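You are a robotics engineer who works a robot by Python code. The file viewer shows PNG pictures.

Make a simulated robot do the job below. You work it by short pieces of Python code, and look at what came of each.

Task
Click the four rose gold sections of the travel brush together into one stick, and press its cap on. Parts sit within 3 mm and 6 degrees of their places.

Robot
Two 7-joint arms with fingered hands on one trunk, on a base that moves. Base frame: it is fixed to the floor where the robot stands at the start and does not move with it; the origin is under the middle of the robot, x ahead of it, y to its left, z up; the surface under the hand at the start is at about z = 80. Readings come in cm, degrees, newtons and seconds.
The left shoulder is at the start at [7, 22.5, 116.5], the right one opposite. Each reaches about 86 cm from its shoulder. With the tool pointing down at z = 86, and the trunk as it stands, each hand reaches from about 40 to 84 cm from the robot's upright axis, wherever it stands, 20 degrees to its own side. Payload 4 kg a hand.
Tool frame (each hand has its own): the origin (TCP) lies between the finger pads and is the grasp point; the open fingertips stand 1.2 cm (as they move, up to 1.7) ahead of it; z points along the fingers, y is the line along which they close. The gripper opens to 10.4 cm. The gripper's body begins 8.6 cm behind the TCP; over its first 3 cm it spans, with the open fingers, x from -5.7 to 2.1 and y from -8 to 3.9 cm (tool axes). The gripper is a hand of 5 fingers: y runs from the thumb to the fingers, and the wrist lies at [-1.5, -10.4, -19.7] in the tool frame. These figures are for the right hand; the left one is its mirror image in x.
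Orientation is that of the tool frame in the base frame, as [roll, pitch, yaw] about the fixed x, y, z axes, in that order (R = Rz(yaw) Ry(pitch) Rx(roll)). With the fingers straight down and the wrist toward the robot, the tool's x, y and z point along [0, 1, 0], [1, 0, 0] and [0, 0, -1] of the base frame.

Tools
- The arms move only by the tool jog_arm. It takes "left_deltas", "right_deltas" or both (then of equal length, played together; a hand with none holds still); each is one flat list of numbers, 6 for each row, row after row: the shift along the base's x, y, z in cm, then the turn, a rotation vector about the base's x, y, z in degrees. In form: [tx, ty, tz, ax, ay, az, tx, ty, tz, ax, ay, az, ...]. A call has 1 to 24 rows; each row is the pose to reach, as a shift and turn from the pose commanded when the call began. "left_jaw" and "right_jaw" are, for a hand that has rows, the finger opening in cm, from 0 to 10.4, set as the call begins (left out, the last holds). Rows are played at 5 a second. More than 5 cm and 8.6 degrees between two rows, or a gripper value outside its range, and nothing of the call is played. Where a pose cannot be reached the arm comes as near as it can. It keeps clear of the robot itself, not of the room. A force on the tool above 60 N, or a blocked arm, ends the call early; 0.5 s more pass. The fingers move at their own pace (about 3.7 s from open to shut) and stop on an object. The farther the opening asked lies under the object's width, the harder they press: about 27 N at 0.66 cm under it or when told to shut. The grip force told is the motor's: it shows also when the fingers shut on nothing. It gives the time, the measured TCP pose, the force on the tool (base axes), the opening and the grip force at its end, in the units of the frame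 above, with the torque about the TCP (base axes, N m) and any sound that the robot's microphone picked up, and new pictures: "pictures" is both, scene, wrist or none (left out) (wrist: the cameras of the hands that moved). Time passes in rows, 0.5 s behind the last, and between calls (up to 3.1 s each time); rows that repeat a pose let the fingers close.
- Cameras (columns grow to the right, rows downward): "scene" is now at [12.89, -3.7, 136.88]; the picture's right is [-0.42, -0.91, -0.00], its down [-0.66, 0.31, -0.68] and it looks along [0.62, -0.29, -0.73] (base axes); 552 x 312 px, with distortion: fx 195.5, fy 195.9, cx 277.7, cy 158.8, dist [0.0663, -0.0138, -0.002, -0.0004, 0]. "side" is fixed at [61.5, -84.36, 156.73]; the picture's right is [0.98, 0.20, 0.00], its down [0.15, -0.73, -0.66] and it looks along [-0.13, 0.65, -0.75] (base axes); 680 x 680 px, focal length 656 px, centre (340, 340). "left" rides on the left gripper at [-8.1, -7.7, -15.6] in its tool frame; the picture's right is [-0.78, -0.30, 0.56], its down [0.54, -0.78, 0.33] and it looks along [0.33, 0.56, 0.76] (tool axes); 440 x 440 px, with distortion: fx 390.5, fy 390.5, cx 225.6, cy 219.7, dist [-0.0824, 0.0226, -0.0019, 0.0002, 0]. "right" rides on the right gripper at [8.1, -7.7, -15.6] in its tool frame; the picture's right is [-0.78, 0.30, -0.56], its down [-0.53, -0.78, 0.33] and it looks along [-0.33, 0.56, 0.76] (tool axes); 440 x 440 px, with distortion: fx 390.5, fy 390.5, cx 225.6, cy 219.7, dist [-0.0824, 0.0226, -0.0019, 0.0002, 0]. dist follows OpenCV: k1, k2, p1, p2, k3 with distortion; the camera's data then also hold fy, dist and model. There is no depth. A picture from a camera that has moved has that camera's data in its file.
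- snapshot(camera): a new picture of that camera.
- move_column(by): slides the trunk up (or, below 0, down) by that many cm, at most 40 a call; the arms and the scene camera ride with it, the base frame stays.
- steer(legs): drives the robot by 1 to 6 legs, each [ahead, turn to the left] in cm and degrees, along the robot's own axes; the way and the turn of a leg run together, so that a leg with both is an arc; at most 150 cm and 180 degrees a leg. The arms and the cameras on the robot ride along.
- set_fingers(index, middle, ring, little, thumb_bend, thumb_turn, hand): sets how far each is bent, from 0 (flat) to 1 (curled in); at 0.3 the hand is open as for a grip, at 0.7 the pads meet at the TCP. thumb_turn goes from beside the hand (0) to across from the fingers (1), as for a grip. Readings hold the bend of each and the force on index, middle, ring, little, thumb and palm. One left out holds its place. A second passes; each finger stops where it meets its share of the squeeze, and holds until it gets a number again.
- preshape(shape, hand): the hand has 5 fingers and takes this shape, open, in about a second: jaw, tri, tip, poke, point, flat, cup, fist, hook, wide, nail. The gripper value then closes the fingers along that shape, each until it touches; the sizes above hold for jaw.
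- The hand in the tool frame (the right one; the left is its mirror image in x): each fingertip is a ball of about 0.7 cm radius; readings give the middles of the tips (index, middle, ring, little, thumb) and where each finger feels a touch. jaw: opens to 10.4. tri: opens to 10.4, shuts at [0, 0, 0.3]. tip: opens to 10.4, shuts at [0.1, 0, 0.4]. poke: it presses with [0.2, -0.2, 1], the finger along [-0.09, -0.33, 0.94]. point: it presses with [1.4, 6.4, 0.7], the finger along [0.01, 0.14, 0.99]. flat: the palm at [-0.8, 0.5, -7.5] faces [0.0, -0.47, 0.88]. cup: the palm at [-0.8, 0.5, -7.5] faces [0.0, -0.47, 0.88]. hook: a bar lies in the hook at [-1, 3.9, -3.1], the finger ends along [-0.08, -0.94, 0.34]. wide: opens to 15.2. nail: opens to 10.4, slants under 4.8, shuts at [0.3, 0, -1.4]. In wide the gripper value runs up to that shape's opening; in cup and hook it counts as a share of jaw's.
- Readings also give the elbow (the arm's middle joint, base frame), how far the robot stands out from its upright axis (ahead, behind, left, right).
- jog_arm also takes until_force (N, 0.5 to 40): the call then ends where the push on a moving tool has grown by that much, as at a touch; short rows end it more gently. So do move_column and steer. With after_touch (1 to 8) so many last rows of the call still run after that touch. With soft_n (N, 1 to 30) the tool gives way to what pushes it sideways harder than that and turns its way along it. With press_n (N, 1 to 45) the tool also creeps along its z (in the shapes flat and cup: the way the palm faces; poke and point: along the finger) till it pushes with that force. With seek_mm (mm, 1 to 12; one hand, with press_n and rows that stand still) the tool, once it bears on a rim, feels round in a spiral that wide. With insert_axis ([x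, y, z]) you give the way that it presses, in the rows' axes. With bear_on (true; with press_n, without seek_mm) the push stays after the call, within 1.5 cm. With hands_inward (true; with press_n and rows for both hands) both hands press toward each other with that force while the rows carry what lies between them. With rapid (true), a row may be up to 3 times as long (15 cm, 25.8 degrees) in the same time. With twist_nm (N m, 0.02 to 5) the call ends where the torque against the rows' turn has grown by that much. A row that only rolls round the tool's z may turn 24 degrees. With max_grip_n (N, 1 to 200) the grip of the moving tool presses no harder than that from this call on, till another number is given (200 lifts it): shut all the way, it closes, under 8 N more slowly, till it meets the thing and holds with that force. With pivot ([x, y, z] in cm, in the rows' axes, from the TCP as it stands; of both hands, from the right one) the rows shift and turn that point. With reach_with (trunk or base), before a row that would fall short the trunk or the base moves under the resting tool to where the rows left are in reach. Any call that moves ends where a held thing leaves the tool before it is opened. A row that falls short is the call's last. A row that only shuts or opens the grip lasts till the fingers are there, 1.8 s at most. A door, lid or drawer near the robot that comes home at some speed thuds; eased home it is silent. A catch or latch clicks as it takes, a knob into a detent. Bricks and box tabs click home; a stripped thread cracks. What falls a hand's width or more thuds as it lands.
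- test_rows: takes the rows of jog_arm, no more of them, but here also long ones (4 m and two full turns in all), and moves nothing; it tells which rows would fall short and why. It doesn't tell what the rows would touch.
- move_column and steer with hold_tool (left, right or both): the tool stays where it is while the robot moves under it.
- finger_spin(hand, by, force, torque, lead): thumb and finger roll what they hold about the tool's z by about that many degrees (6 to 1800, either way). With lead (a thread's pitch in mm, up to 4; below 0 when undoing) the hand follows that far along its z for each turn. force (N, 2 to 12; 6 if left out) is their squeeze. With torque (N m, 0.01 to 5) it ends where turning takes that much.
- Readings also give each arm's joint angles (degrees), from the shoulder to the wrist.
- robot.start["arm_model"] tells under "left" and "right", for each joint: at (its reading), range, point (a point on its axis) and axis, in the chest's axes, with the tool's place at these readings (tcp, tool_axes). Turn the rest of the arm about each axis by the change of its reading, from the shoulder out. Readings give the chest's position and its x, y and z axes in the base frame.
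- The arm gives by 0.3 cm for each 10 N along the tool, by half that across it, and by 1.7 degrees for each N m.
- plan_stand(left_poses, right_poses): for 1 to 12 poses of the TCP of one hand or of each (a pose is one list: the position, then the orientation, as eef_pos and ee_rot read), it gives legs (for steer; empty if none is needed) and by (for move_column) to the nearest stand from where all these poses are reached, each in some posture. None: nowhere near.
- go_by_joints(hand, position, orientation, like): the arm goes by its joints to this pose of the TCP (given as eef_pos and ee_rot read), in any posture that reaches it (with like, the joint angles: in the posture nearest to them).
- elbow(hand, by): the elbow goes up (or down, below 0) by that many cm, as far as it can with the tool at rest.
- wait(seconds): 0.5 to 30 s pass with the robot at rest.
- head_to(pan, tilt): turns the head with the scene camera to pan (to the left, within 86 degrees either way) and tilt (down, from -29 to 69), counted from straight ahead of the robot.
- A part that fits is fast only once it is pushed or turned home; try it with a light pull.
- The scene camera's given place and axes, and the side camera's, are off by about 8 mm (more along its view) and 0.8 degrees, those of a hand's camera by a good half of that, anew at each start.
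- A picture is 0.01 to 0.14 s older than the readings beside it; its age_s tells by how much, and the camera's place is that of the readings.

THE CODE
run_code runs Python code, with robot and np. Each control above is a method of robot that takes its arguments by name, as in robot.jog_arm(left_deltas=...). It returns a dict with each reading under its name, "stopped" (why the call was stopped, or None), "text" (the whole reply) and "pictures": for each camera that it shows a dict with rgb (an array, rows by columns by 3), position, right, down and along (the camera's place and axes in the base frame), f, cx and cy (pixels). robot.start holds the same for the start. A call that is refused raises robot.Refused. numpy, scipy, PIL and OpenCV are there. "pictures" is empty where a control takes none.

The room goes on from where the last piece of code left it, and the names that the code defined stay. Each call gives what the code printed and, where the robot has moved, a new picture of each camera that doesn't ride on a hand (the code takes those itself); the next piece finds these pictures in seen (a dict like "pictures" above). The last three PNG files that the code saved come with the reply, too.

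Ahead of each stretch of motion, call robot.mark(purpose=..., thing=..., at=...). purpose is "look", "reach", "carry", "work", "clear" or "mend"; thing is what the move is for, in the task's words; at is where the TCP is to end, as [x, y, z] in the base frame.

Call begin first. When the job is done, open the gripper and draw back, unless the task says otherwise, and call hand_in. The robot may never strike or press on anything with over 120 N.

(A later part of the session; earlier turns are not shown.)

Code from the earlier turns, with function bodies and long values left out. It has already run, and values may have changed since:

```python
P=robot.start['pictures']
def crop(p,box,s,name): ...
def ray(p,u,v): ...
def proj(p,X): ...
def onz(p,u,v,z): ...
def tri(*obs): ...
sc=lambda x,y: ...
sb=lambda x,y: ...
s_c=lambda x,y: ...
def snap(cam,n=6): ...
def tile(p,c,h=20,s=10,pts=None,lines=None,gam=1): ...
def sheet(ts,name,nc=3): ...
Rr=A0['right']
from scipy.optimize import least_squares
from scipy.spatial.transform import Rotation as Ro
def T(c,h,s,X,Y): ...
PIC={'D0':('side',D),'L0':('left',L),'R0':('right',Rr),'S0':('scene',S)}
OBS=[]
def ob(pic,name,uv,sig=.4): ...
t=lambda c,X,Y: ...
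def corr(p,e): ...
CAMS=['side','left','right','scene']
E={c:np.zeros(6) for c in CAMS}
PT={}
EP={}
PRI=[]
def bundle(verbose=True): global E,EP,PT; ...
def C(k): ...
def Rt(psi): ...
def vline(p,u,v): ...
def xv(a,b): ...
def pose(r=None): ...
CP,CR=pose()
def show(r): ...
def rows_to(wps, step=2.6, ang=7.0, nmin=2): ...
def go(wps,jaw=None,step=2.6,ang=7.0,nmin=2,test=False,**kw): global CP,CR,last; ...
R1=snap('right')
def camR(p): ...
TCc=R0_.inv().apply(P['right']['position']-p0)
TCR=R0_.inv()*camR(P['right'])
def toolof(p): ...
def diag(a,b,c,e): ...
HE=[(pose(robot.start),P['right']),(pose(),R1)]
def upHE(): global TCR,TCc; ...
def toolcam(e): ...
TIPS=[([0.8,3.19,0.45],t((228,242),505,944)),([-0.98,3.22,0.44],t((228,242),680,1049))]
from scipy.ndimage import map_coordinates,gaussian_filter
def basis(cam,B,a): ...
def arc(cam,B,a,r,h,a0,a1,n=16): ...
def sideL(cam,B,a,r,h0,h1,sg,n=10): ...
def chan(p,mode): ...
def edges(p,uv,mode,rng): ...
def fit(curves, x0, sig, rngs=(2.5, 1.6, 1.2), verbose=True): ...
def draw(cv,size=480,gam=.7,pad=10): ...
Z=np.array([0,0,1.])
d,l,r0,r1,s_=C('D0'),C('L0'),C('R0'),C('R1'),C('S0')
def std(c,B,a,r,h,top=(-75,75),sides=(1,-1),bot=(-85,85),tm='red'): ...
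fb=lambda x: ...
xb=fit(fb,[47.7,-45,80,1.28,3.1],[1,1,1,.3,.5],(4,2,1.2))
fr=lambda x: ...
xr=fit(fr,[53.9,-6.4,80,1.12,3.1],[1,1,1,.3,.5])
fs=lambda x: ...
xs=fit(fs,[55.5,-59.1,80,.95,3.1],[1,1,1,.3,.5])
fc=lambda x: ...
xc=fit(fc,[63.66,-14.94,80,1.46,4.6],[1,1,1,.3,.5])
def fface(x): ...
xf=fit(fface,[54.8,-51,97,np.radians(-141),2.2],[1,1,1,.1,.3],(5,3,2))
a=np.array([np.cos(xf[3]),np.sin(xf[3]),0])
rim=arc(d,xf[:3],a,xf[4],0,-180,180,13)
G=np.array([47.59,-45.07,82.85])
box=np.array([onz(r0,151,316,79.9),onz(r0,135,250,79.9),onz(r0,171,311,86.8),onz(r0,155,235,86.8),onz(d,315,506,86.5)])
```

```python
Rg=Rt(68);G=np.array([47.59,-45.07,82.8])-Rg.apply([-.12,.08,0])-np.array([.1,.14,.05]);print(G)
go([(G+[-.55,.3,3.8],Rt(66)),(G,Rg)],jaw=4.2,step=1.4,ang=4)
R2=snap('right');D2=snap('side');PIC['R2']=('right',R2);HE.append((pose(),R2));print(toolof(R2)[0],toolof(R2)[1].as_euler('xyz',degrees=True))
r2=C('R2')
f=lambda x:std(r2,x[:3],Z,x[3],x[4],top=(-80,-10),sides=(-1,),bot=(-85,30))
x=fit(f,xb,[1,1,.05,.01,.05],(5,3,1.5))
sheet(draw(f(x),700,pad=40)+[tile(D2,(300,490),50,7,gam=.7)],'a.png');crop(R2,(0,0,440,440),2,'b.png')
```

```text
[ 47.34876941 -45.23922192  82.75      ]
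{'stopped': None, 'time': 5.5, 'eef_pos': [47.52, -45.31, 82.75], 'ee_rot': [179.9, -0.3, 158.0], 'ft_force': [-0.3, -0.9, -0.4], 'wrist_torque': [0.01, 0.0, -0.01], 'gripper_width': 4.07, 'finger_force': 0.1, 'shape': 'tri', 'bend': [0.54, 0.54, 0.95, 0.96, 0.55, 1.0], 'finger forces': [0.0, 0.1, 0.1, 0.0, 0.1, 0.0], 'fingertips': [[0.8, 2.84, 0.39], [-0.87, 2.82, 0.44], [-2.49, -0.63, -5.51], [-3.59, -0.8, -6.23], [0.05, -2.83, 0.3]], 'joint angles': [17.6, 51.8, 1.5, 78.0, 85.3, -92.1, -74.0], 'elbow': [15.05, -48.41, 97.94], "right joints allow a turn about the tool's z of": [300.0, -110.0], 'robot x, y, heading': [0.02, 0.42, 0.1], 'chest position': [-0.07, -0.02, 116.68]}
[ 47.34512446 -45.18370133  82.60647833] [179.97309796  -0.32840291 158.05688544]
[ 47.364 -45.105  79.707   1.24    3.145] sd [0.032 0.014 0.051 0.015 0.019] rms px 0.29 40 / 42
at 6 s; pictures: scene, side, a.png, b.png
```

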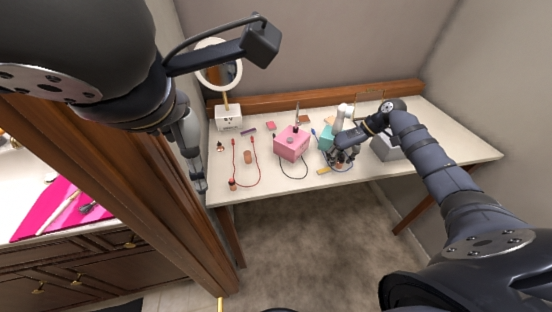

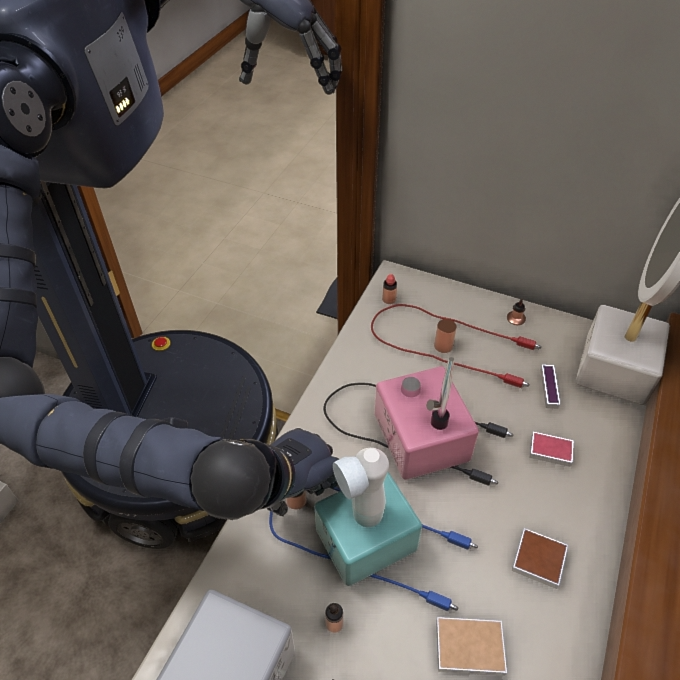

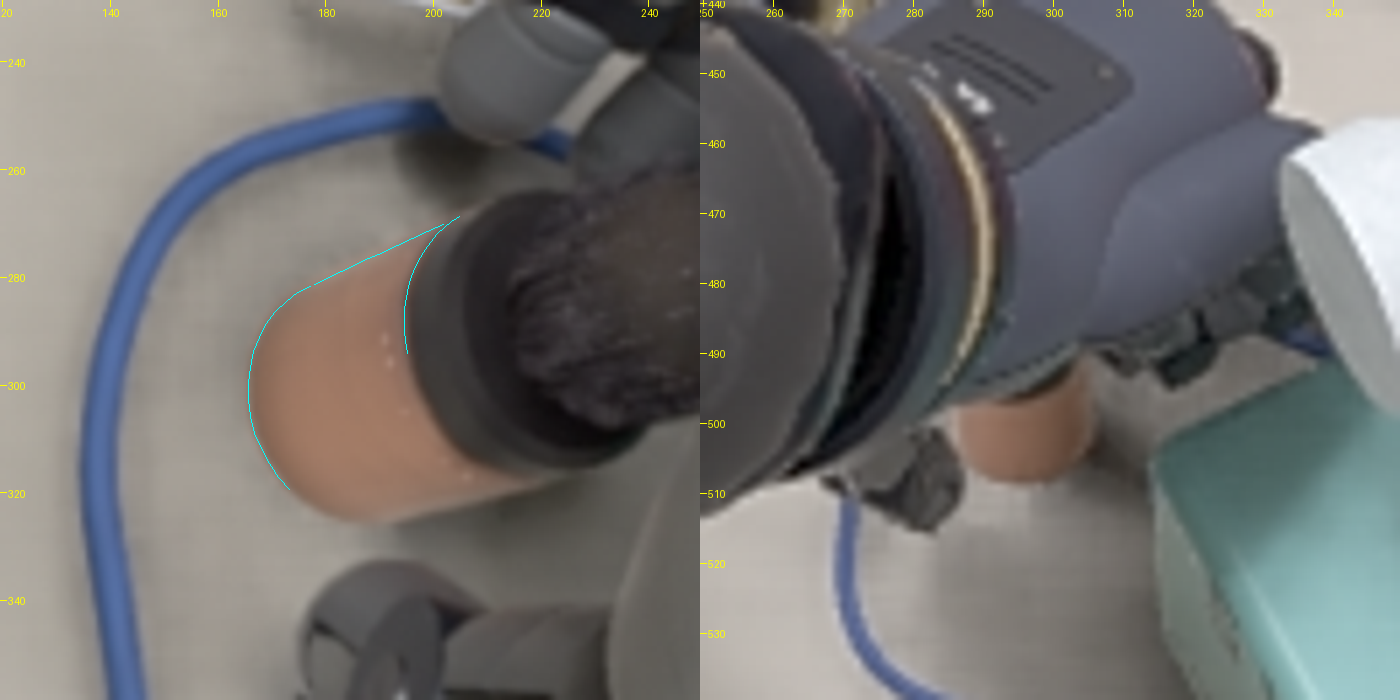

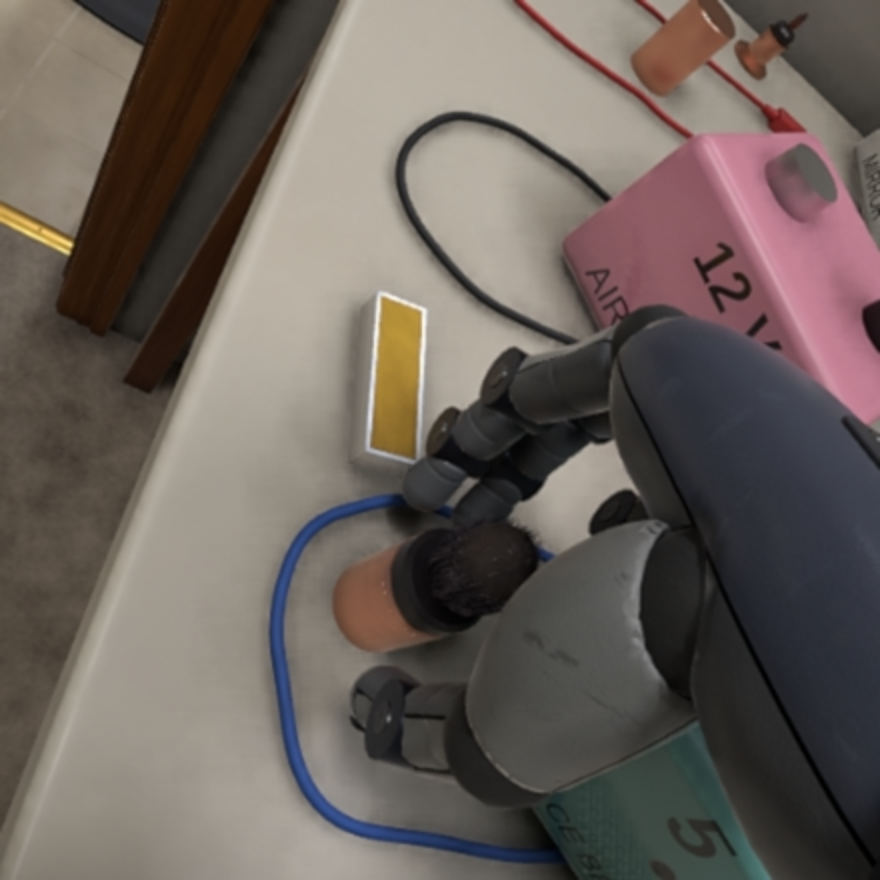

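```python
last=robot.jog_arm(right_deltas=[0]*6,right_jaw=0);show(last)
R3=snap('right');D3=snap('side');HE.append((pose(),R3));print(toolof(R3)[0],toolof(R3)[1].as_euler('xyz',degrees=True))
def tc(p):
    c=toolcam(E['right']);c['rgb'],c['rgbf']=p['rgb'],p['rgbf'];return c
def ax(x): a=np.array([np.tan(np.radians(x[0])),np.tan(np.radians(x[1])),1]);return a/np.linalg.norm(a)
out=[]
for p in (R2,R3):
    c=tc(p);f=lambda x:std(c,x[:3],-ax(x[3:5]),1.25,3.13,top=(-70,50),sides=(-1,),bot=(-85,50))+[(c,arc(c,x[:3],-ax(x[3:5]),1.25,x[5],-60,60),'lum')]
    x=fit(f,[0,.08,2.9,0,0,3.95],[1,1,.3,3,3,.3],(5,3,1.5));out+=draw(f(x),700,pad=40)
sheet(out,'a.png')
```

```text
{'stopped': None, 'time': 7.2, 'eef_pos': [47.51, -45.32, 82.79], 'ee_rot': [179.9, -0.2, 158.0], 'ft_force': [0.0, -0.2, -0.5], 'mean force': [0.0, 0.04, 0.13], 'wrist_torque': [0.0, -0.02, 0.01], 'gripper_width': 1.43, 'finger_force': 27.4, 'shape': 'tri', 'bend': [0.64, 0.66, 0.98, 0.99, 0.62, 1.0], 'finger forces': [12.7, 10.7, 0.1, 0.0, 25.8, 0.0], 'fingertips': [[0.84, 1.34, 0.42], [-1.04, 1.29, 0.35], [-2.49, -0.71, -6.02], [-3.6, -0.8, -6.62], [0.05, -1.64, 0.26]], 'touch': [[0.72, 0.96, 0.37], [-0.84, 0.98, 0.4], None, None, [0.01, -1.29, 0.32]], 'joint angles': [17.5, 51.8, 1.5, 78.1, 85.3, -92.0, -73.9], 'elbow': [14.87, -48.42, 97.82], "right joints allow a turn about the tool's z of": [300.0, -110.0], 'robot x, y, heading': [0.02, 0.42, 0.1], 'chest position': [-0.08, -0.02, 116.68]}
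[ 47.3279991  -45.19401275  82.64957879] [-179.99140568   -0.27217899  158.02605124]
[-0.072  0.134  3.056 -0.12  -0.125  4.15 ] sd [0.054 0.064 0.167 0.303 0.254 0.021] rms px 0.33 52 / 58
[-0.145 -0.037  2.894 -3.183 -2.613  4.039] sd [0.061 0.066 0.179 0.3   0.302 0.027] rms px 0.53 44 / 58
at 7 s; pictures: scene, side, a.png
```

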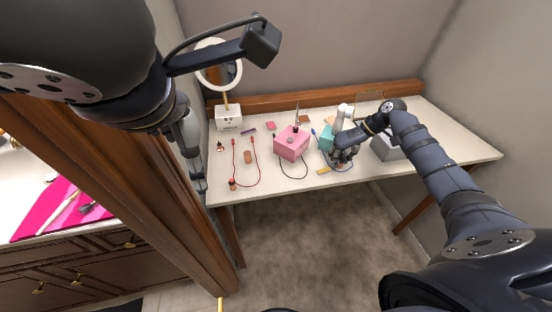

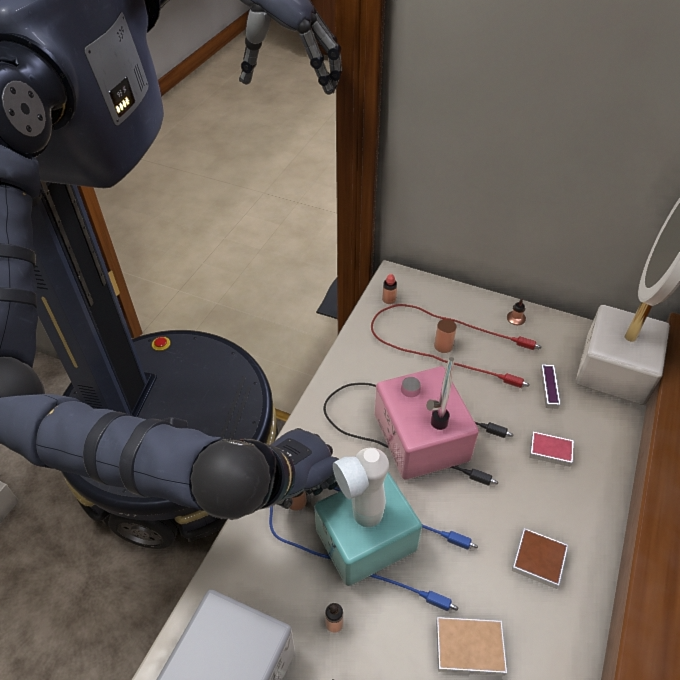

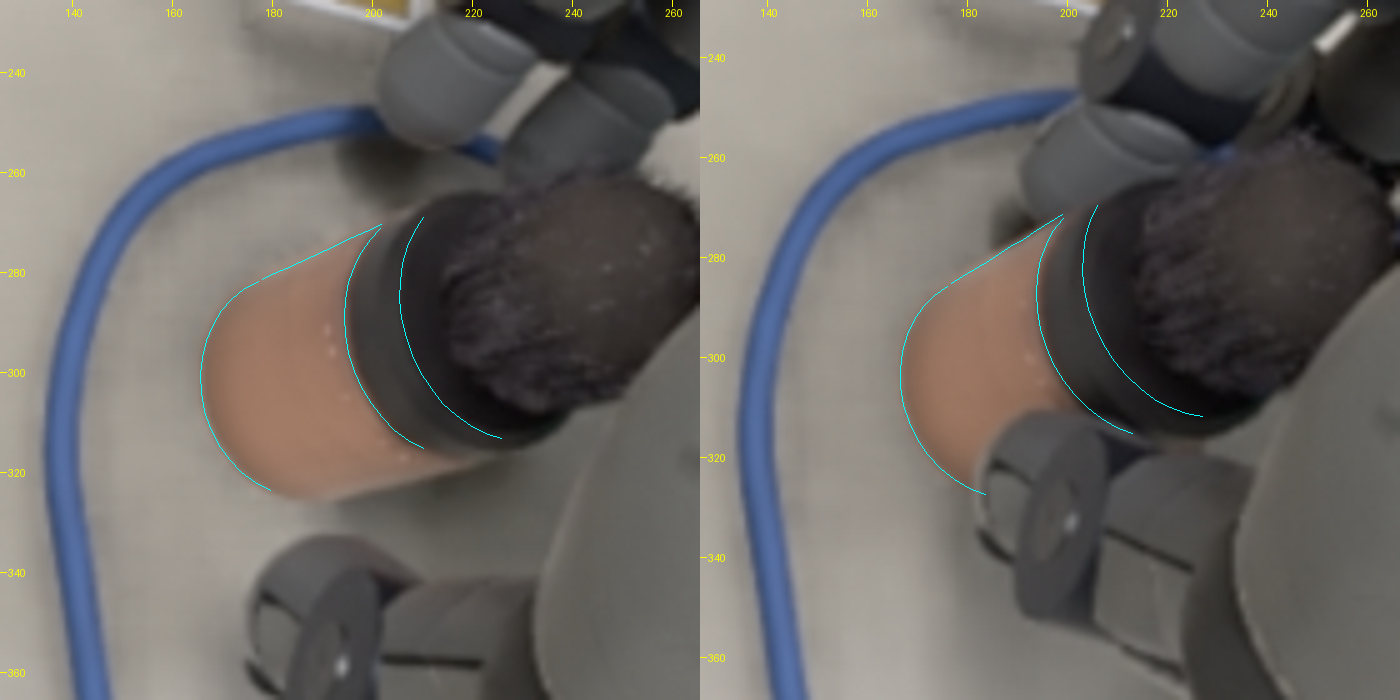

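```python
def circfit(p,c,r,a0,a1,mode='lum',n=20):
    x=np.array([c[0],c[1],r],float);th=np.radians(np.linspace(a0,a1,n))
    for rng in(3,1.5):
        e,nn,ok=edges(p,x[:2]+x[2]*np.stack([np.cos(th),np.sin(th)],1),mode,rng)
        x=least_squares(lambda x:np.linalg.norm(e[ok]-x[:2],axis=1)-x[2],x,loss='soft_l1',f_scale=.3).x
    return x
upHE()
for p,X,c,r,a0,a1 in [(R1,[0.8,3.19,0.45],(215.6,236.4),12.8,45,215),(R1,[-0.98,3.22,0.44],(240.6,251.3),12.5,45,205),(R2,[0.8,2.84,0.39],(213.7,242.2),13,45,215),(R2,[0.05,-2.83,0.3],(190.5,347.8),15,150,300),(R1,[-0.03,-3.26,0.32],(186,354.5),15,160,300),(Rr,[0.61,5.82,0.33],(234.5,201),12,90,220)]:
    print(circfit(p,c,r,a0,a1).round(2),proj(toolcam(E['right']),X).round(2))
sheet([tile(R2,c,28,7) for c in [(385,25),(408,88),(200,155),(197,225),(345,28)]]+[tile(R3,(385,25),28,7),tile(D2,(295,500),14,14),tile(D3,(295,500),14,14)],'a.png',4)
```

```text
[[  8.1   -7.78 -15.69]
 [  8.23  -7.79 -15.76]
 [  8.32  -7.67 -15.52]
 [  8.32  -7.66 -15.53]] [  8.17993642  -7.71254561 -15.61553256]
[215.47 236.75  12.43] [[217.29 236.97]]
[240.66 251.49  12.38] [[242.62 253.19]]
[212.99 243.31  12.4 ] [[215.89 241.87]]
[192.02 349.44  17.13] [[191.8  348.57]]
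[187.49 355.95  16.8 ] [[189.81 358.19]]
[233.96 200.88  11.77] [[235.02 201.55]]
at 7 s; pictures: a.png
```

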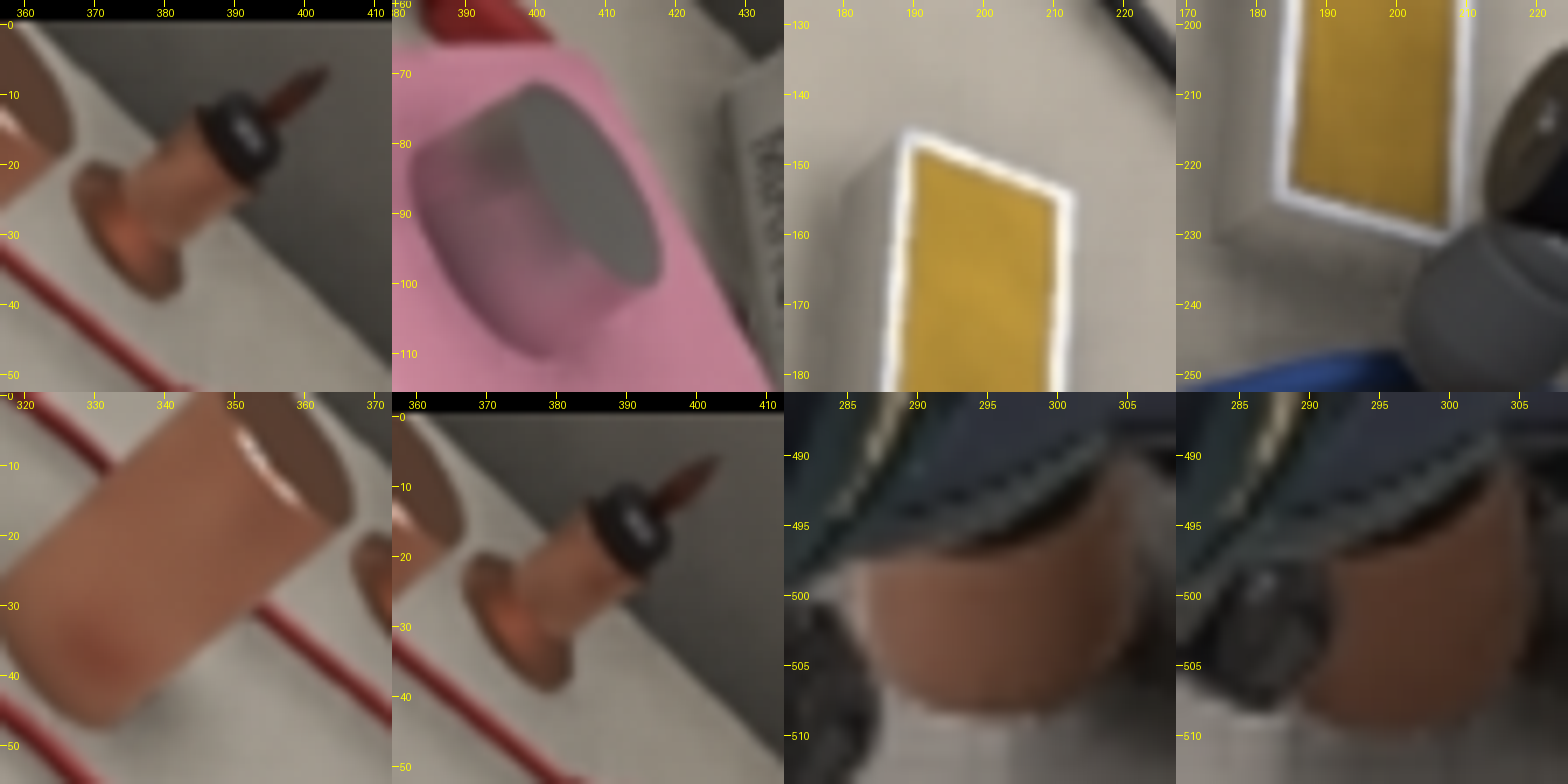

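```python
TCc=np.array([8.12,-7.72,-15.62])
TIPS[:]=[([0.8,3.19,0.45],(215.47,236.75)),([-0.98,3.22,0.44],(240.66,251.49)),([0.8,2.84,0.39],(212.99,243.31)),([0.05,-2.83,0.3],(191.5,348.8)),([-0.03,-3.26,0.32],(187.3,355.7)),([0.61,5.82,0.33],(233.96,200.88))]
ob('R2','foot',t((385,25),128,229),.5);ob('R2','knob',t((408,88),590,186),.3)
ob('R2','yellow',diag(t((200,155),904,127),t((200,155),1075,193),t((197,225),1463,250),t((197,225),1272,201)),.4)
def bundle(verbose=True):
    global E,PT,EP
    names=sorted({o[1] for o in OBS});pics=[k for k in PIC if PIC[k][0]!='side']
    X0=[PT[n] if n in PT else tri(*[(corr(PIC[o[0]][1],E[PIC[o[0]][0]]),*o[2]) for o in OBS if o[1]==n])[0] for n in names]
    def un(x):
        e={c:x[6*i:6*i+6] for i,c in enumerate(CAMS)};ep={k:x[24+6*i:30+6*i] for i,k in enumerate(pics)}
        return e,ep,dict(zip(names,x[24+6*len(pics):].reshape(-1,3)))
    def res(x):
        e,ep,pt=un(x);C={k:corr(p,e[c]+ep.get(k,0)) for k,(c,p) in PIC.items()}
        r=[(proj(C[k],pt[n])[0]-uv)/s for k,n,uv,s in OBS]
        for c in CAMS:
            k=1 if c in('side','scene') else .55
            r.append(e[c]/(k*np.array([.5,.5,.8,.5,.5,.5])))
        for k in pics:r.append(ep[k]/np.array([.07]*3+[.12]*3))
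        for f in PRI:r.append(np.atleast_1d(f(e,pt,C)))
        return np.concatenate(r)
    x0=np.concatenate([E[c] for c in CAMS]+[EP.get(k,np.zeros(6)) for k in pics]+X0)
    s=least_squares(res,x0);E,EP,PT=un(s.x);sd=un(np.sqrt(np.diag(np.linalg.inv(s.jac.T@s.jac))))
    if verbose:
        for c in CAMS:print(c,E[c].round(2),sd[0][c].round(2))
        for k in pics:print(k,EP[k].round(2))
        print({n:PT[n].round(2).tolist() for n in names})
        r=s.fun[:2*len(OBS)].reshape(-1,2);print('rms',np.sqrt((r**2).mean()),[(o[0],o[1],(q*o[3]).round(1)) for o,q in zip(OBS,r) if abs(q).max()>2])
def partobs(k,name,x,sig=.25,**kw):
    c=C(k);f=lambda y:std(c,np.r_[y,x[2]],Z,x[3],x[4],**kw);y=fit(f,x[:2],[1,1],(4,2,1.2));ob(k,name,proj(c,np.r_[y,x[2]+x[4]/2])[0],sig);return draw(f(y))
xb[3:]=1.25,3.14;xr[3:]=1.09,3.14;xs[3:]=.93,3.14;xc[3:]=1.41,4.6
for k in('D0','R0','R2'):partobs(k,'big',xb)
partobs('R1','big',xb,top=(-70,40),sides=(-1,))
for k in('D0','L0'):partobs(k,'red',xr)
for k in('D0','R0'):partobs(k,'small',xs)
for k,tp in(('D0',None),('L0',(95,265)),('R1',(95,265)),('R2',None)):partobs(k,'cap',xc,top=tp,tm='rose')
PRI.append(lambda e,pt,C_:np.array([pt['big'][2]-pt['red'][2],pt['small'][2]-pt['red'][2],pt['cap'][2]-.73-pt['red'][2],pt['yellow'][2]-pt['pink'][2],pt['brown'][2]-pt['pink'][2],pt['purple'][2]-pt['pink'][2]])/.05)
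bundle()
c=tc(R3);f=lambda x:std(c,x[:3],-ax(x[3:5]),1.25,3.14,top=(-70,20),sides=(-1,),bot=(-85,30))+[(c,arc(c,x[:3],-ax(x[3:5]),1.25,4.14,-70,30),'lum')]
hb=fit(f,[-.14,0,2.85,-3,-2.6],[1,1,.05,3,3],(3,1.5,1.2))
c=tc(R2);print(fit(f,[0,0,2.85,0,0],[1,1,.05,3,3],(5,3,1.2),False))
```

```text
[ 47.631 -45.046] sd [0.01  0.011] rms px 0.32 49 / 52
[ 47.611 -45.122] sd [0.013 0.014] rms px 0.46 50 / 52
[ 47.372 -45.14 ] sd [0.006 0.005] rms px 0.43 49 / 52
[ 47.568 -45.076] sd [0.006 0.006] rms px 0.32 42 / 42
[53.884 -6.377] sd [0.011 0.017] rms px 0.25 52 / 52
[53.884 -6.412] sd [0.011 0.01 ] rms px 0.36 51 / 52
[ 55.592 -59.152] sd [0.008 0.01 ] rms px 0.32 50 / 52
[ 55.52  -59.145] sd [0.011 0.013] rms px 0.23 52 / 52
[ 63.687 -14.987] sd [0.011 0.022] rms px 0.18 34 / 36
[ 63.703 -14.944] sd [0.014 0.008] rms px 0.16 52 / 52
[ 63.661 -14.93 ] sd [0.012 0.012] rms px 0.23 51 / 52
[ 63.243 -15.261] sd [0.015 0.019] rms px 0.28 35 / 36
side [-0.37 -0.28  0.13  0.1   0.19  0.22] [0.22 0.21 0.24 0.13 0.16 0.14]
left [ 0.08  0.05 -0.29  0.18  0.05  0.32] [0.21 0.18 0.24 0.19 0.2  0.19]
right [ 0.44 -0.2  -0.44 -0.12  0.18 -0.23] [0.05 0.06 0.12 0.14 0.13 0.14]
scene [ 0.32  0.49  0.83 -0.31 -0.08 -0.78] [0.33 0.32 0.3  0.25 0.25 0.22]
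L0 [ 0.01  0.   -0.01  0.03  0.01  0.06]
R0 [ 0.01 -0.04 -0.01  0.07  0.04 -0.03]
S0 [ 0.01  0.01  0.01 -0.02 -0.   -0.04]
R1 [-0.06  0.02  0.01 -0.02 -0.12 -0.02]
R2 [ 0.05  0.   -0.01 -0.06  0.07 -0.01]
{'air': [64.01, -35.0, 100.2], 'big': [47.47, -45.16, 81.34], 'blue': [68.5, -46.79, 80.53], 'brown': [78.19, -47.15, 81.01], 'cap': [63.66, -14.91, 82.12], 'captop': [63.64, -14.91, 84.42], 'corner': [51.41, 3.34, 79.7], 'dot': [84.45, -13.63, 83.99], 'foot': [74.63, -6.71, 79.97], 'knob': [59.81, -30.45, 88.81], 'pink': [79.74, -31.29, 81.01], 'plug1': [76.19, -12.41, 80.46], 'plug2': [74.47, -20.3, 80.49], 'purple': [79.69, -20.35, 81.01], 'red': [53.81, -6.35, 81.35], 'small': [55.44, -59.28, 81.33], 'smallcollar': [55.41, -59.26, 83.3], 'sponge': [53.83, -6.37, 84.3], 'white': [57.24, -48.82, 99.66], 'yellow': [47.44, -38.52, 81.04]}
rms 0.3876745898320587 []
[-0.123 -0.063  2.834 -2.68  -1.878] sd [0.02  0.021 0.053 0.155 0.214] rms px 0.41 48 / 58
[-0.00876778  0.04782869  2.86236754 -0.40054135 -0.46306466]
at 7 s; pictures: none, as the robot has not moved
```

```python
ZT=79.78
def place(h,Pw,psi):
    a=ax(h[3:5]);v=np.cross(a,Z);Q=Ro.from_rotvec(v/max(np.linalg.norm(v),1e-9)*np.arccos(a@Z))
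    R=Rt(psi)*Q;return np.array(Pw,float)-R.apply(h[:3]),R
hb[3:]=[-2.5,-1.8]
RED=PT['red'][:2].copy()
tgt=place(hb,[*RED,ZT+6.4],50);print(tgt[0],tgt[1].as_euler('xyz',degrees=True))
W=[(CP+[-.5,.4,3.5],CR),place(hb,[46.6,-39,87.5],66),place(hb,[51,-15,88.5],54),tgt]
rows=go(W,test=True);print((CP+rows[:,:3]).round(1))
```

```text
[53.79815376 -6.36513307 89.01735966] [178.2         -2.49876796 140.03926001]
19 every row is in reach
right fingertips at the last pose, as now bent (base frame): [[54.0, -4.7, 88.7], [55.5, -6.0, 88.7], [55.4, -8.8, 94.9], [56.2, -9.6, 95.4], [52.7, -7.6, 88.7]]
[[ 47.1 -45.2  84. ]
 [ 46.9 -44.9  86.1]
 [ 46.7 -43.6  88. ]
 [ 46.6 -41.2  89.6]
 [ 46.6 -38.7  90.4]
 [ 46.7 -36.4  90.6]
 [ 46.9 -34.   90.8]
 [ 47.3 -31.5  90.9]
 [ 47.7 -28.9  91. ]
 [ 48.3 -26.3  91.1]
 [ 48.9 -23.7  91.2]
 [ 49.5 -21.1  91.3]
 [ 50.1 -18.6  91.3]
 [ 50.7 -16.1  91.3]
 [ 51.3 -13.6  91.2]
 [ 52.1 -11.3  90.7]
 [ 52.9  -8.9  90. ]
 [ 53.5  -7.2  89.3]
 [ 53.8  -6.4  89. ]]
at 7 s; pictures: scene, side
```

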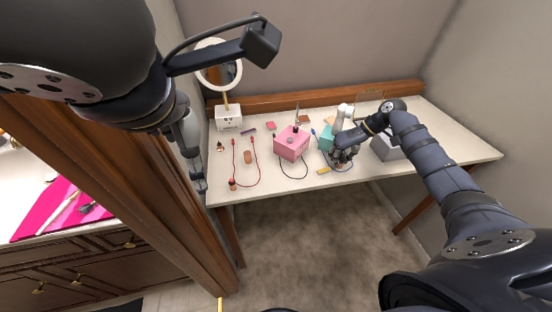

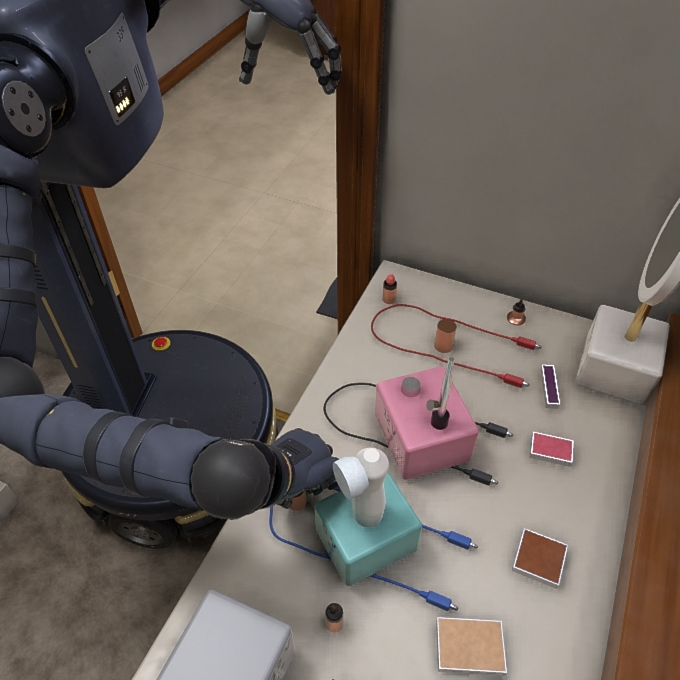

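```python
robot.mark(purpose='carry',thing='widest section onto the red-tipped section',at=[53.8,-6.4,85.8])
go(W)
R4=snap('right');D4=snap('side');L4=snap('left',3);print(toolof(R4)[0],toolof(R4)[1].as_euler('xyz',degrees=True))
sheet([tile(R4,(190,300),60,6,gam=.7),tile(D4,(390,275),36,10,gam=.7)],'a.png');sheet([tile(R4,(220,220),220,2),tile(L4,(220,220),220,2)],'b.png')
```

```text
{'stopped': None, 'time': 11.5, 'eef_pos': [53.89, -6.31, 89.09], 'ee_rot': [178.0, -2.5, 140.2], 'ft_force': [-0.3, -0.4, -0.1], 'wrist_torque': [0.0, 0.03, 0.01], 'gripper_width': 1.16, 'finger_force': 27.4, 'shape': 'tri', 'bend': [0.66, 0.64, 1.0, 1.0, 0.62, 1.0], 'finger forces': [15.1, 17.3, 0.0, 0.0, 27.9, 0.1], 'fingertips': [[1.13, 1.09, 0.47], [-0.53, 1.58, 0.42], [-2.5, -0.43, -6.5], [-3.69, -0.45, -7.03], [-0.16, -1.84, 0.34]], 'touch': [[0.91, 0.75, 0.4], [-0.28, 1.15, 0.49], None, None, [-0.13, -1.37, 0.29]], 'joint angles': [37.6, 20.0, -30.6, 103.3, 48.6, -84.9, -6.5], 'elbow': [27.32, -32.58, 93.03], "right joints allow a turn about the tool's z of": [70.0, -170.0], 'robot x, y, heading': [0.02, 0.42, 0.1], 'chest position': [0.13, -0.01, 116.39]}
[53.97587184 -6.27459784 89.11970187] [177.84539867  -2.5923111  140.12792753]
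at 12 s; pictures: scene, side, a.png, b.png
```

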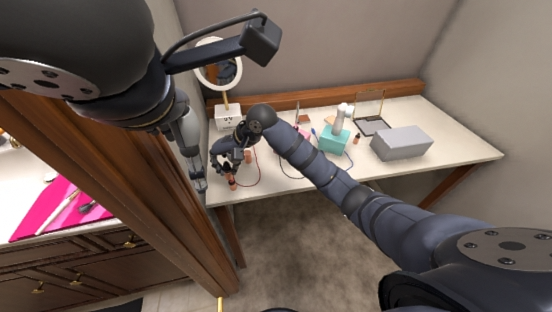

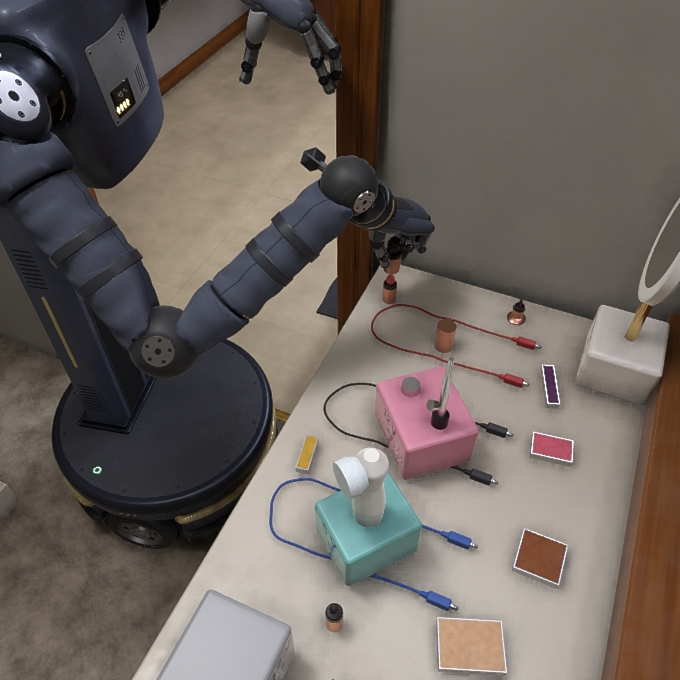

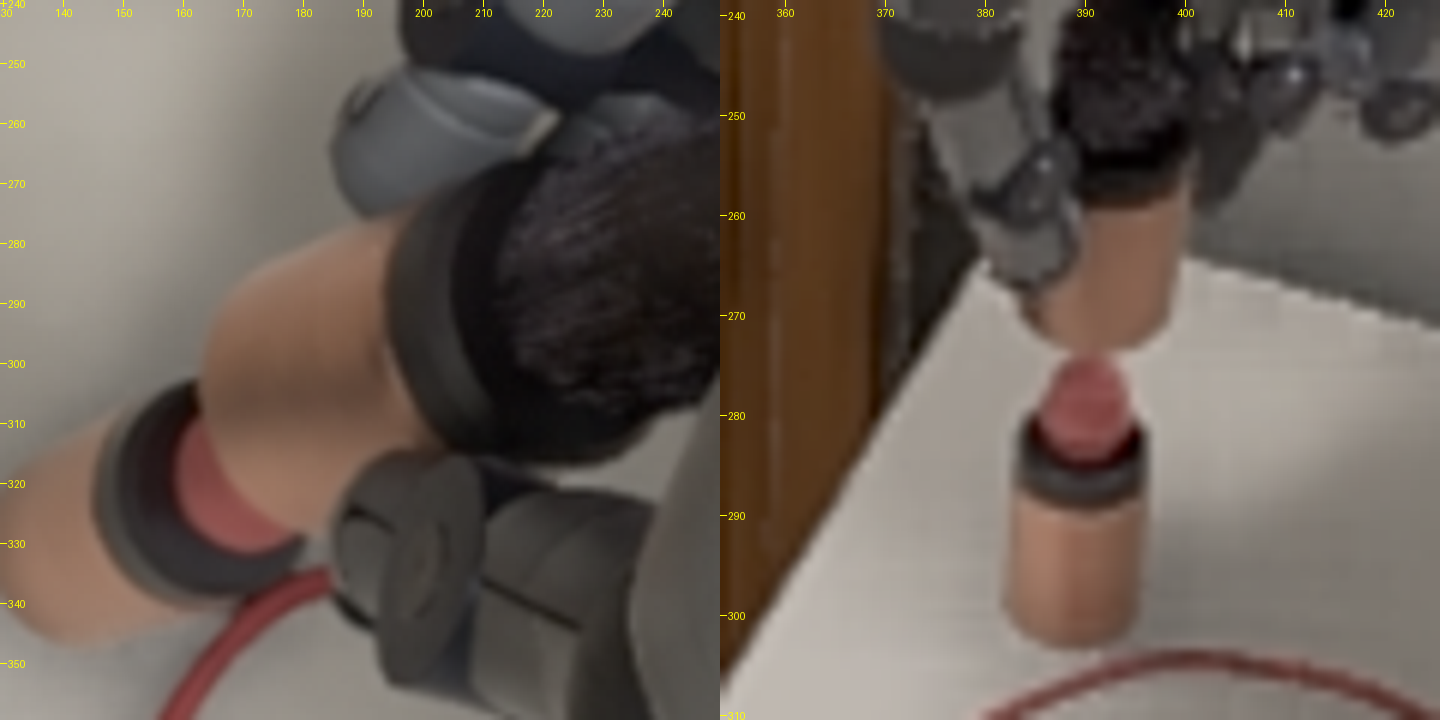

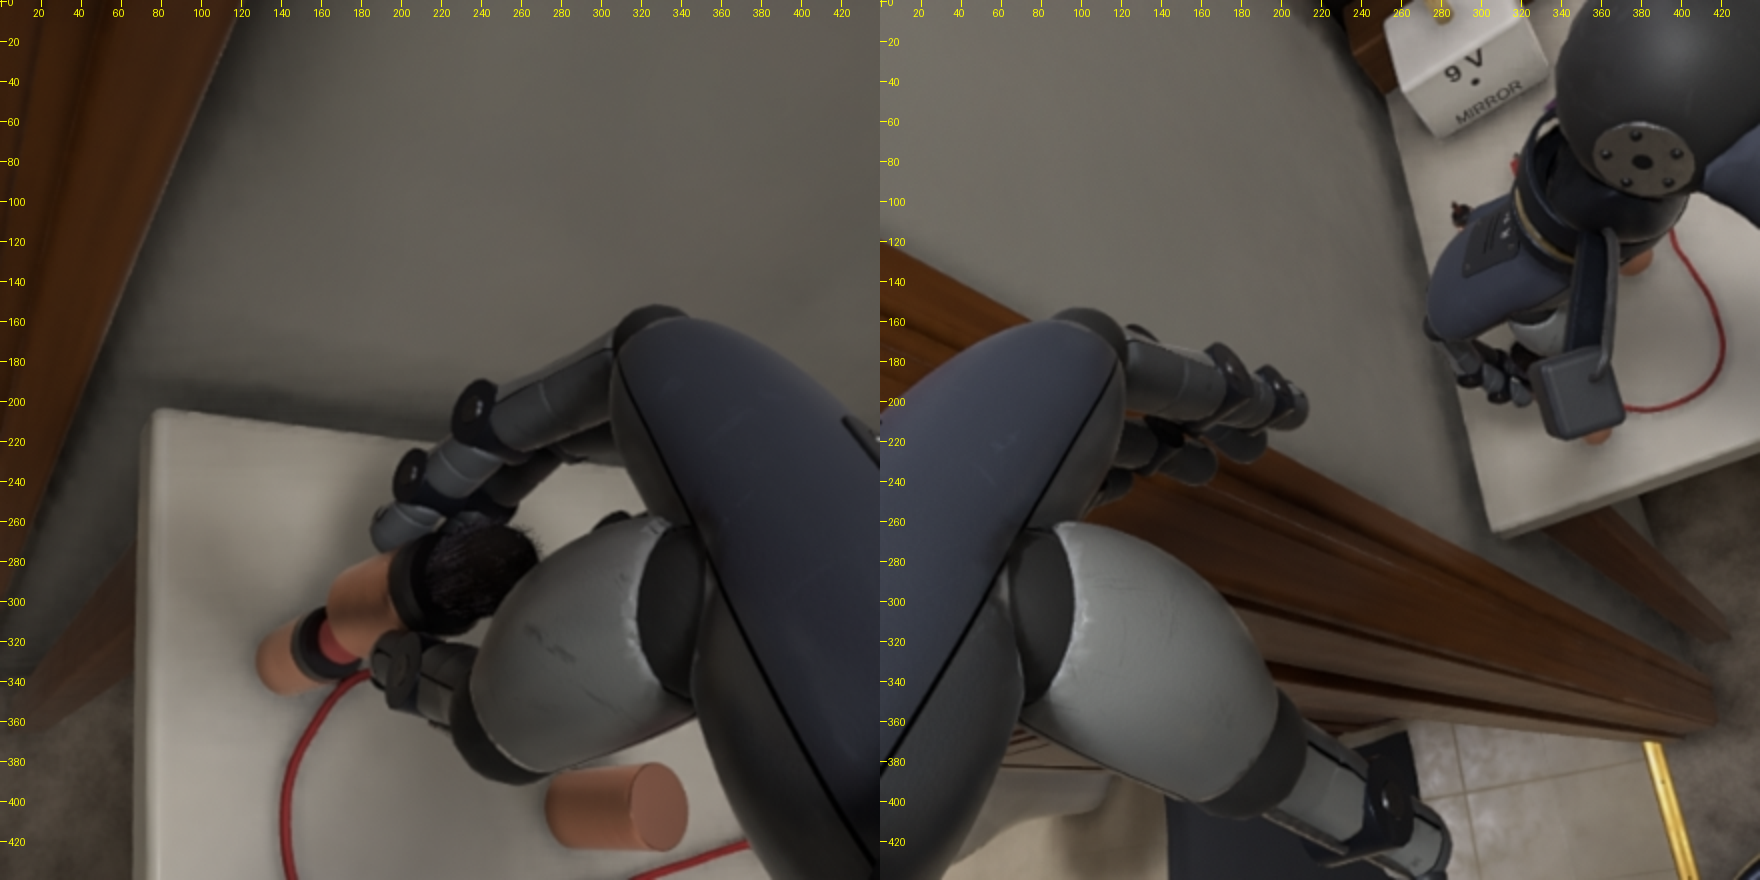

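```python
PIC['R4']=('right',R4)
xr[:3]=[*PT['red'][:2],ZT];xc[:3]=[*PT['cap'][:2],ZT]
o=partobs('R4','red',xr)+partobs('R4','cap',xc,top=(95,265),tm='rose')
bundle()
r4=C('R4');d4=corr(D4,E['side'])
def up(x): return ax(x[3:5])
f=lambda x:std(r4,x[:3],up(x),1.25,3.14,top=(-70,20),sides=(-1,),bot=(-85,-15))+[(r4,arc(r4,x[:3],up(x),1.25,4.14,-70,30),'lum'),(r4,arc(r4,x[:3],up(x),1.25,0,15,45,8),'rose')]+std(d4,x[:3],up(x),1.25,3.14,top=(-15,70),sides=(1,),bot=(-70,80))
xh=fit(f,[53.85,-6.3,86.1,0,0],[1,1,.3,5,5],(4,2,1.2))
sheet(o+draw(f(xh)),'a.png',4)
print('offset',xh[:2]-PT['red'][:2])
```

```text
[53.822 -6.58 ] sd [0.006 0.005] rms px 0.33 48 / 52
[ 63.744 -15.201] sd [0.011 0.006] rms px 0.46 50 / 52
side [-0.41 -0.3   0.32  0.09  0.18  0.26] [0.19 0.2  0.2  0.11 0.13 0.12]
left [ 0.16 -0.02 -0.3   0.2   0.1   0.32] [0.19 0.17 0.22 0.18 0.19 0.18]
right [ 0.42 -0.19 -0.42 -0.11  0.22 -0.21] [0.05 0.06 0.12 0.12 0.12 0.12]
scene [ 0.37  0.47  1.01 -0.28 -0.02 -0.76] [0.32 0.32 0.27 0.25 0.25 0.21]
L0 [ 0.01 -0.   -0.01  0.04  0.02  0.06]
R0 [ 0.01 -0.02  0.01  0.03  0.05 -0.04]
S0 [ 0.01  0.01  0.01 -0.02 -0.   -0.04]
R1 [-0.06  0.02 -0.01 -0.02 -0.1  -0.02]
R2 [ 0.06 -0.01 -0.03 -0.05  0.09 -0.01]
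R4 [-0.02 -0.03  0.02  0.05 -0.03  0.01]
{'air': [63.92, -35.05, 100.25], 'big': [47.42, -45.18, 81.47], 'blue': [68.38, -46.82, 80.67], 'brown': [78.04, -47.19, 81.14], 'cap': [63.56, -15.07, 82.25], 'captop': [63.55, -15.06, 84.53], 'corner': [51.36, 3.13, 79.83], 'dot': [84.27, -13.8, 84.12], 'foot': [74.5, -6.9, 80.11], 'knob': [59.73, -30.52, 88.89], 'pink': [79.58, -31.39, 81.15], 'plug1': [76.05, -12.58, 80.6], 'plug2': [74.34, -20.44, 80.63], 'purple': [79.54, -20.49, 81.14], 'red': [53.76, -6.52, 81.48], 'small': [55.36, -59.26, 81.46], 'smallcollar': [55.33, -59.24, 83.43], 'sponge': [53.77, -6.54, 84.42], 'white': [57.17, -48.83, 99.71], 'yellow': [47.4, -38.57, 81.16]}
rms 0.38758946760084156 []
[53.702 -6.184 86.369  2.162 -1.708] sd [0.008 0.007 0.014 0.151 0.235] rms px 0.41 102 / 108
offset [-0.0550165   0.33862068]
at 12 s; pictures: a.png
```

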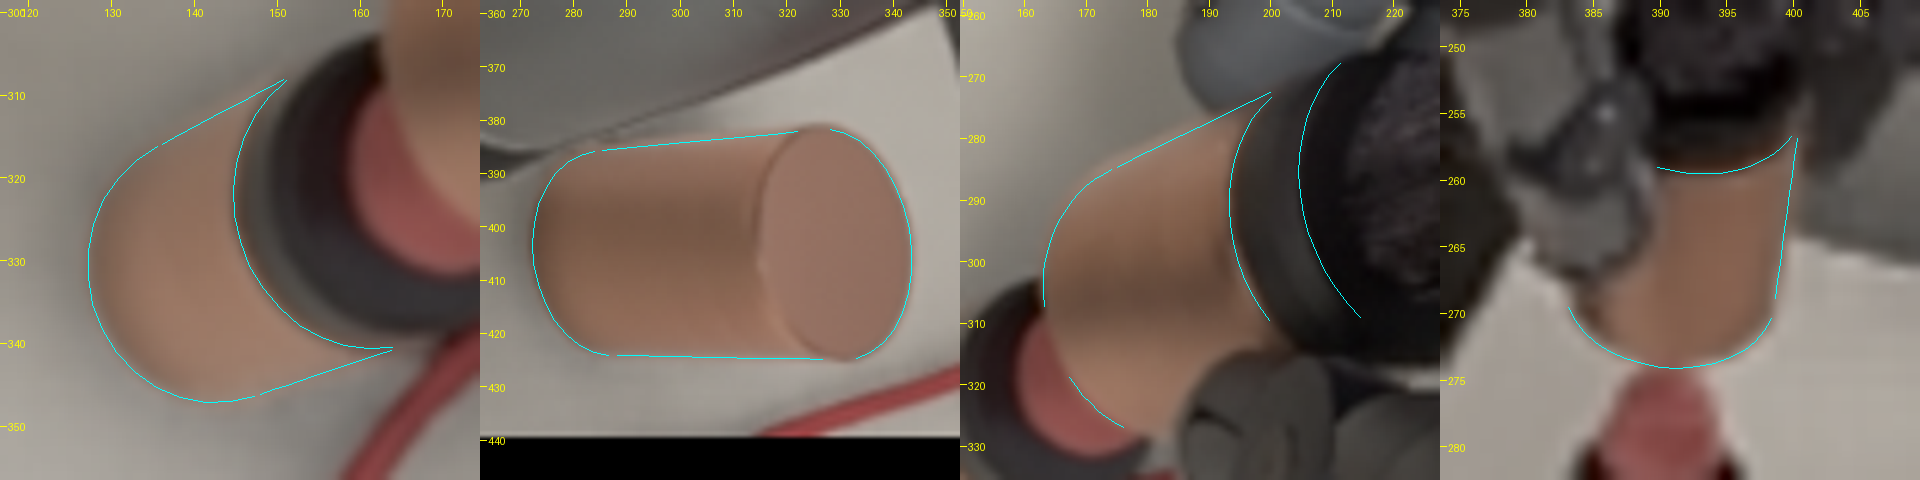

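```python
ZT=79.91
def fix(xh,Pw,k=1.):
    a=up(xh);v=np.cross(a,Z);Q=Ro.from_rotvec(k*v/max(np.linalg.norm(v),1e-9)*np.arccos(a@Z))
    return np.array(Pw,float)+Q.apply(CP-xh[:3]),Q*CR
RED=PT['red'][:2].copy()
go([fix(xh,[*RED,ZT+4.55])],step=.7)
R5=snap('right');D5=snap('side');PIC['R5']=('right',R5)
xr[:3]=[*PT['red'][:2],ZT];xc[:3]=[*PT['cap'][:2],ZT]
o=partobs('R5','red',xr,top=(-50,50))+partobs('R5','cap',xc,top=(95,265),tm='rose')
bundle(False)
r4=C('R5');d4=corr(D5,E['side'])
f=lambda x:std(r4,x[:3],up(x),1.25,3.14,top=(-70,20),sides=(-1,),bot=None)+[(r4,arc(r4,x[:3],up(x),1.25,4.14,-70,30),'lum'),(r4,arc(r4,x[:3],up(x),1.25,0,-45,45),'red')]+std(d4,x[:3],up(x),1.25,3.14,top=(-15,70),sides=(1,),bot=None)+[(d4,arc(d4,x[:3],up(x),1.25,0,-45,45),'red')]
xh=fit(f,[*RED,ZT+4.55,0,0],[1,1,.3,5,5],(3,2,1.2))
sheet(o+draw(f(xh),pad=20),'a.png',4)
print('offset',xh[:2]-PT['red'][:2],PT['red'])
sheet([tile(R5,(190,300),60,6,gam=.7),tile(D5,(390,280),24,15,gam=.7)],'b.png')
```

```text
{'stopped': None, 'time': 12.9, 'eef_pos': [53.79, -6.59, 87.02], 'ee_rot': [178.2, 0.1, 140.2], 'ft_force': [-0.1, 0.3, -0.7], 'wrist_torque': [-0.01, -0.01, 0.01], 'gripper_width': 1.18, 'finger_force': 27.3, 'shape': 'tri', 'bend': [0.65, 0.64, 1.0, 1.0, 0.61, 1.0], 'finger forces': [15.9, 14.8, 0.0, 0.0, 26.6, 0.1], 'fingertips': [[1.18, 1.22, 0.35], [-0.49, 1.42, 0.35], [-2.5, -0.43, -6.5], [-3.69, -0.45, -7.03], [0.22, -1.83, 0.27]], 'touch': [[1.01, 0.89, 0.37], [-0.17, 1.02, 0.68], None, None, [0.27, -1.38, 0.32]], 'joint angles': [35.2, 20.8, -32.2, 104.2, 45.3, -82.1, -7.6], 'elbow': [26.29, -33.16, 92.15], "right joints allow a turn about the tool's z of": [90.0, -170.0], 'robot x, y, heading': [0.02, 0.42, 0.1], 'chest position': [0.14, -0.0, 116.39]}
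[53.771 -6.656] sd [0.005 0.005] rms px 0.4 46 / 52
[ 63.673 -15.259] sd [0.01  0.006] rms px 0.46 52 / 52
[53.355 -6.437 84.382  4.756 -1.823] sd [0.014 0.013 0.024 0.452 0.531] rms px 0.52 66 / 100
offset [-0.37839829  0.14583128] [53.7328999  -6.58249668 81.53360681]
at 13 s; pictures: scene, side, a.png, b.png
```

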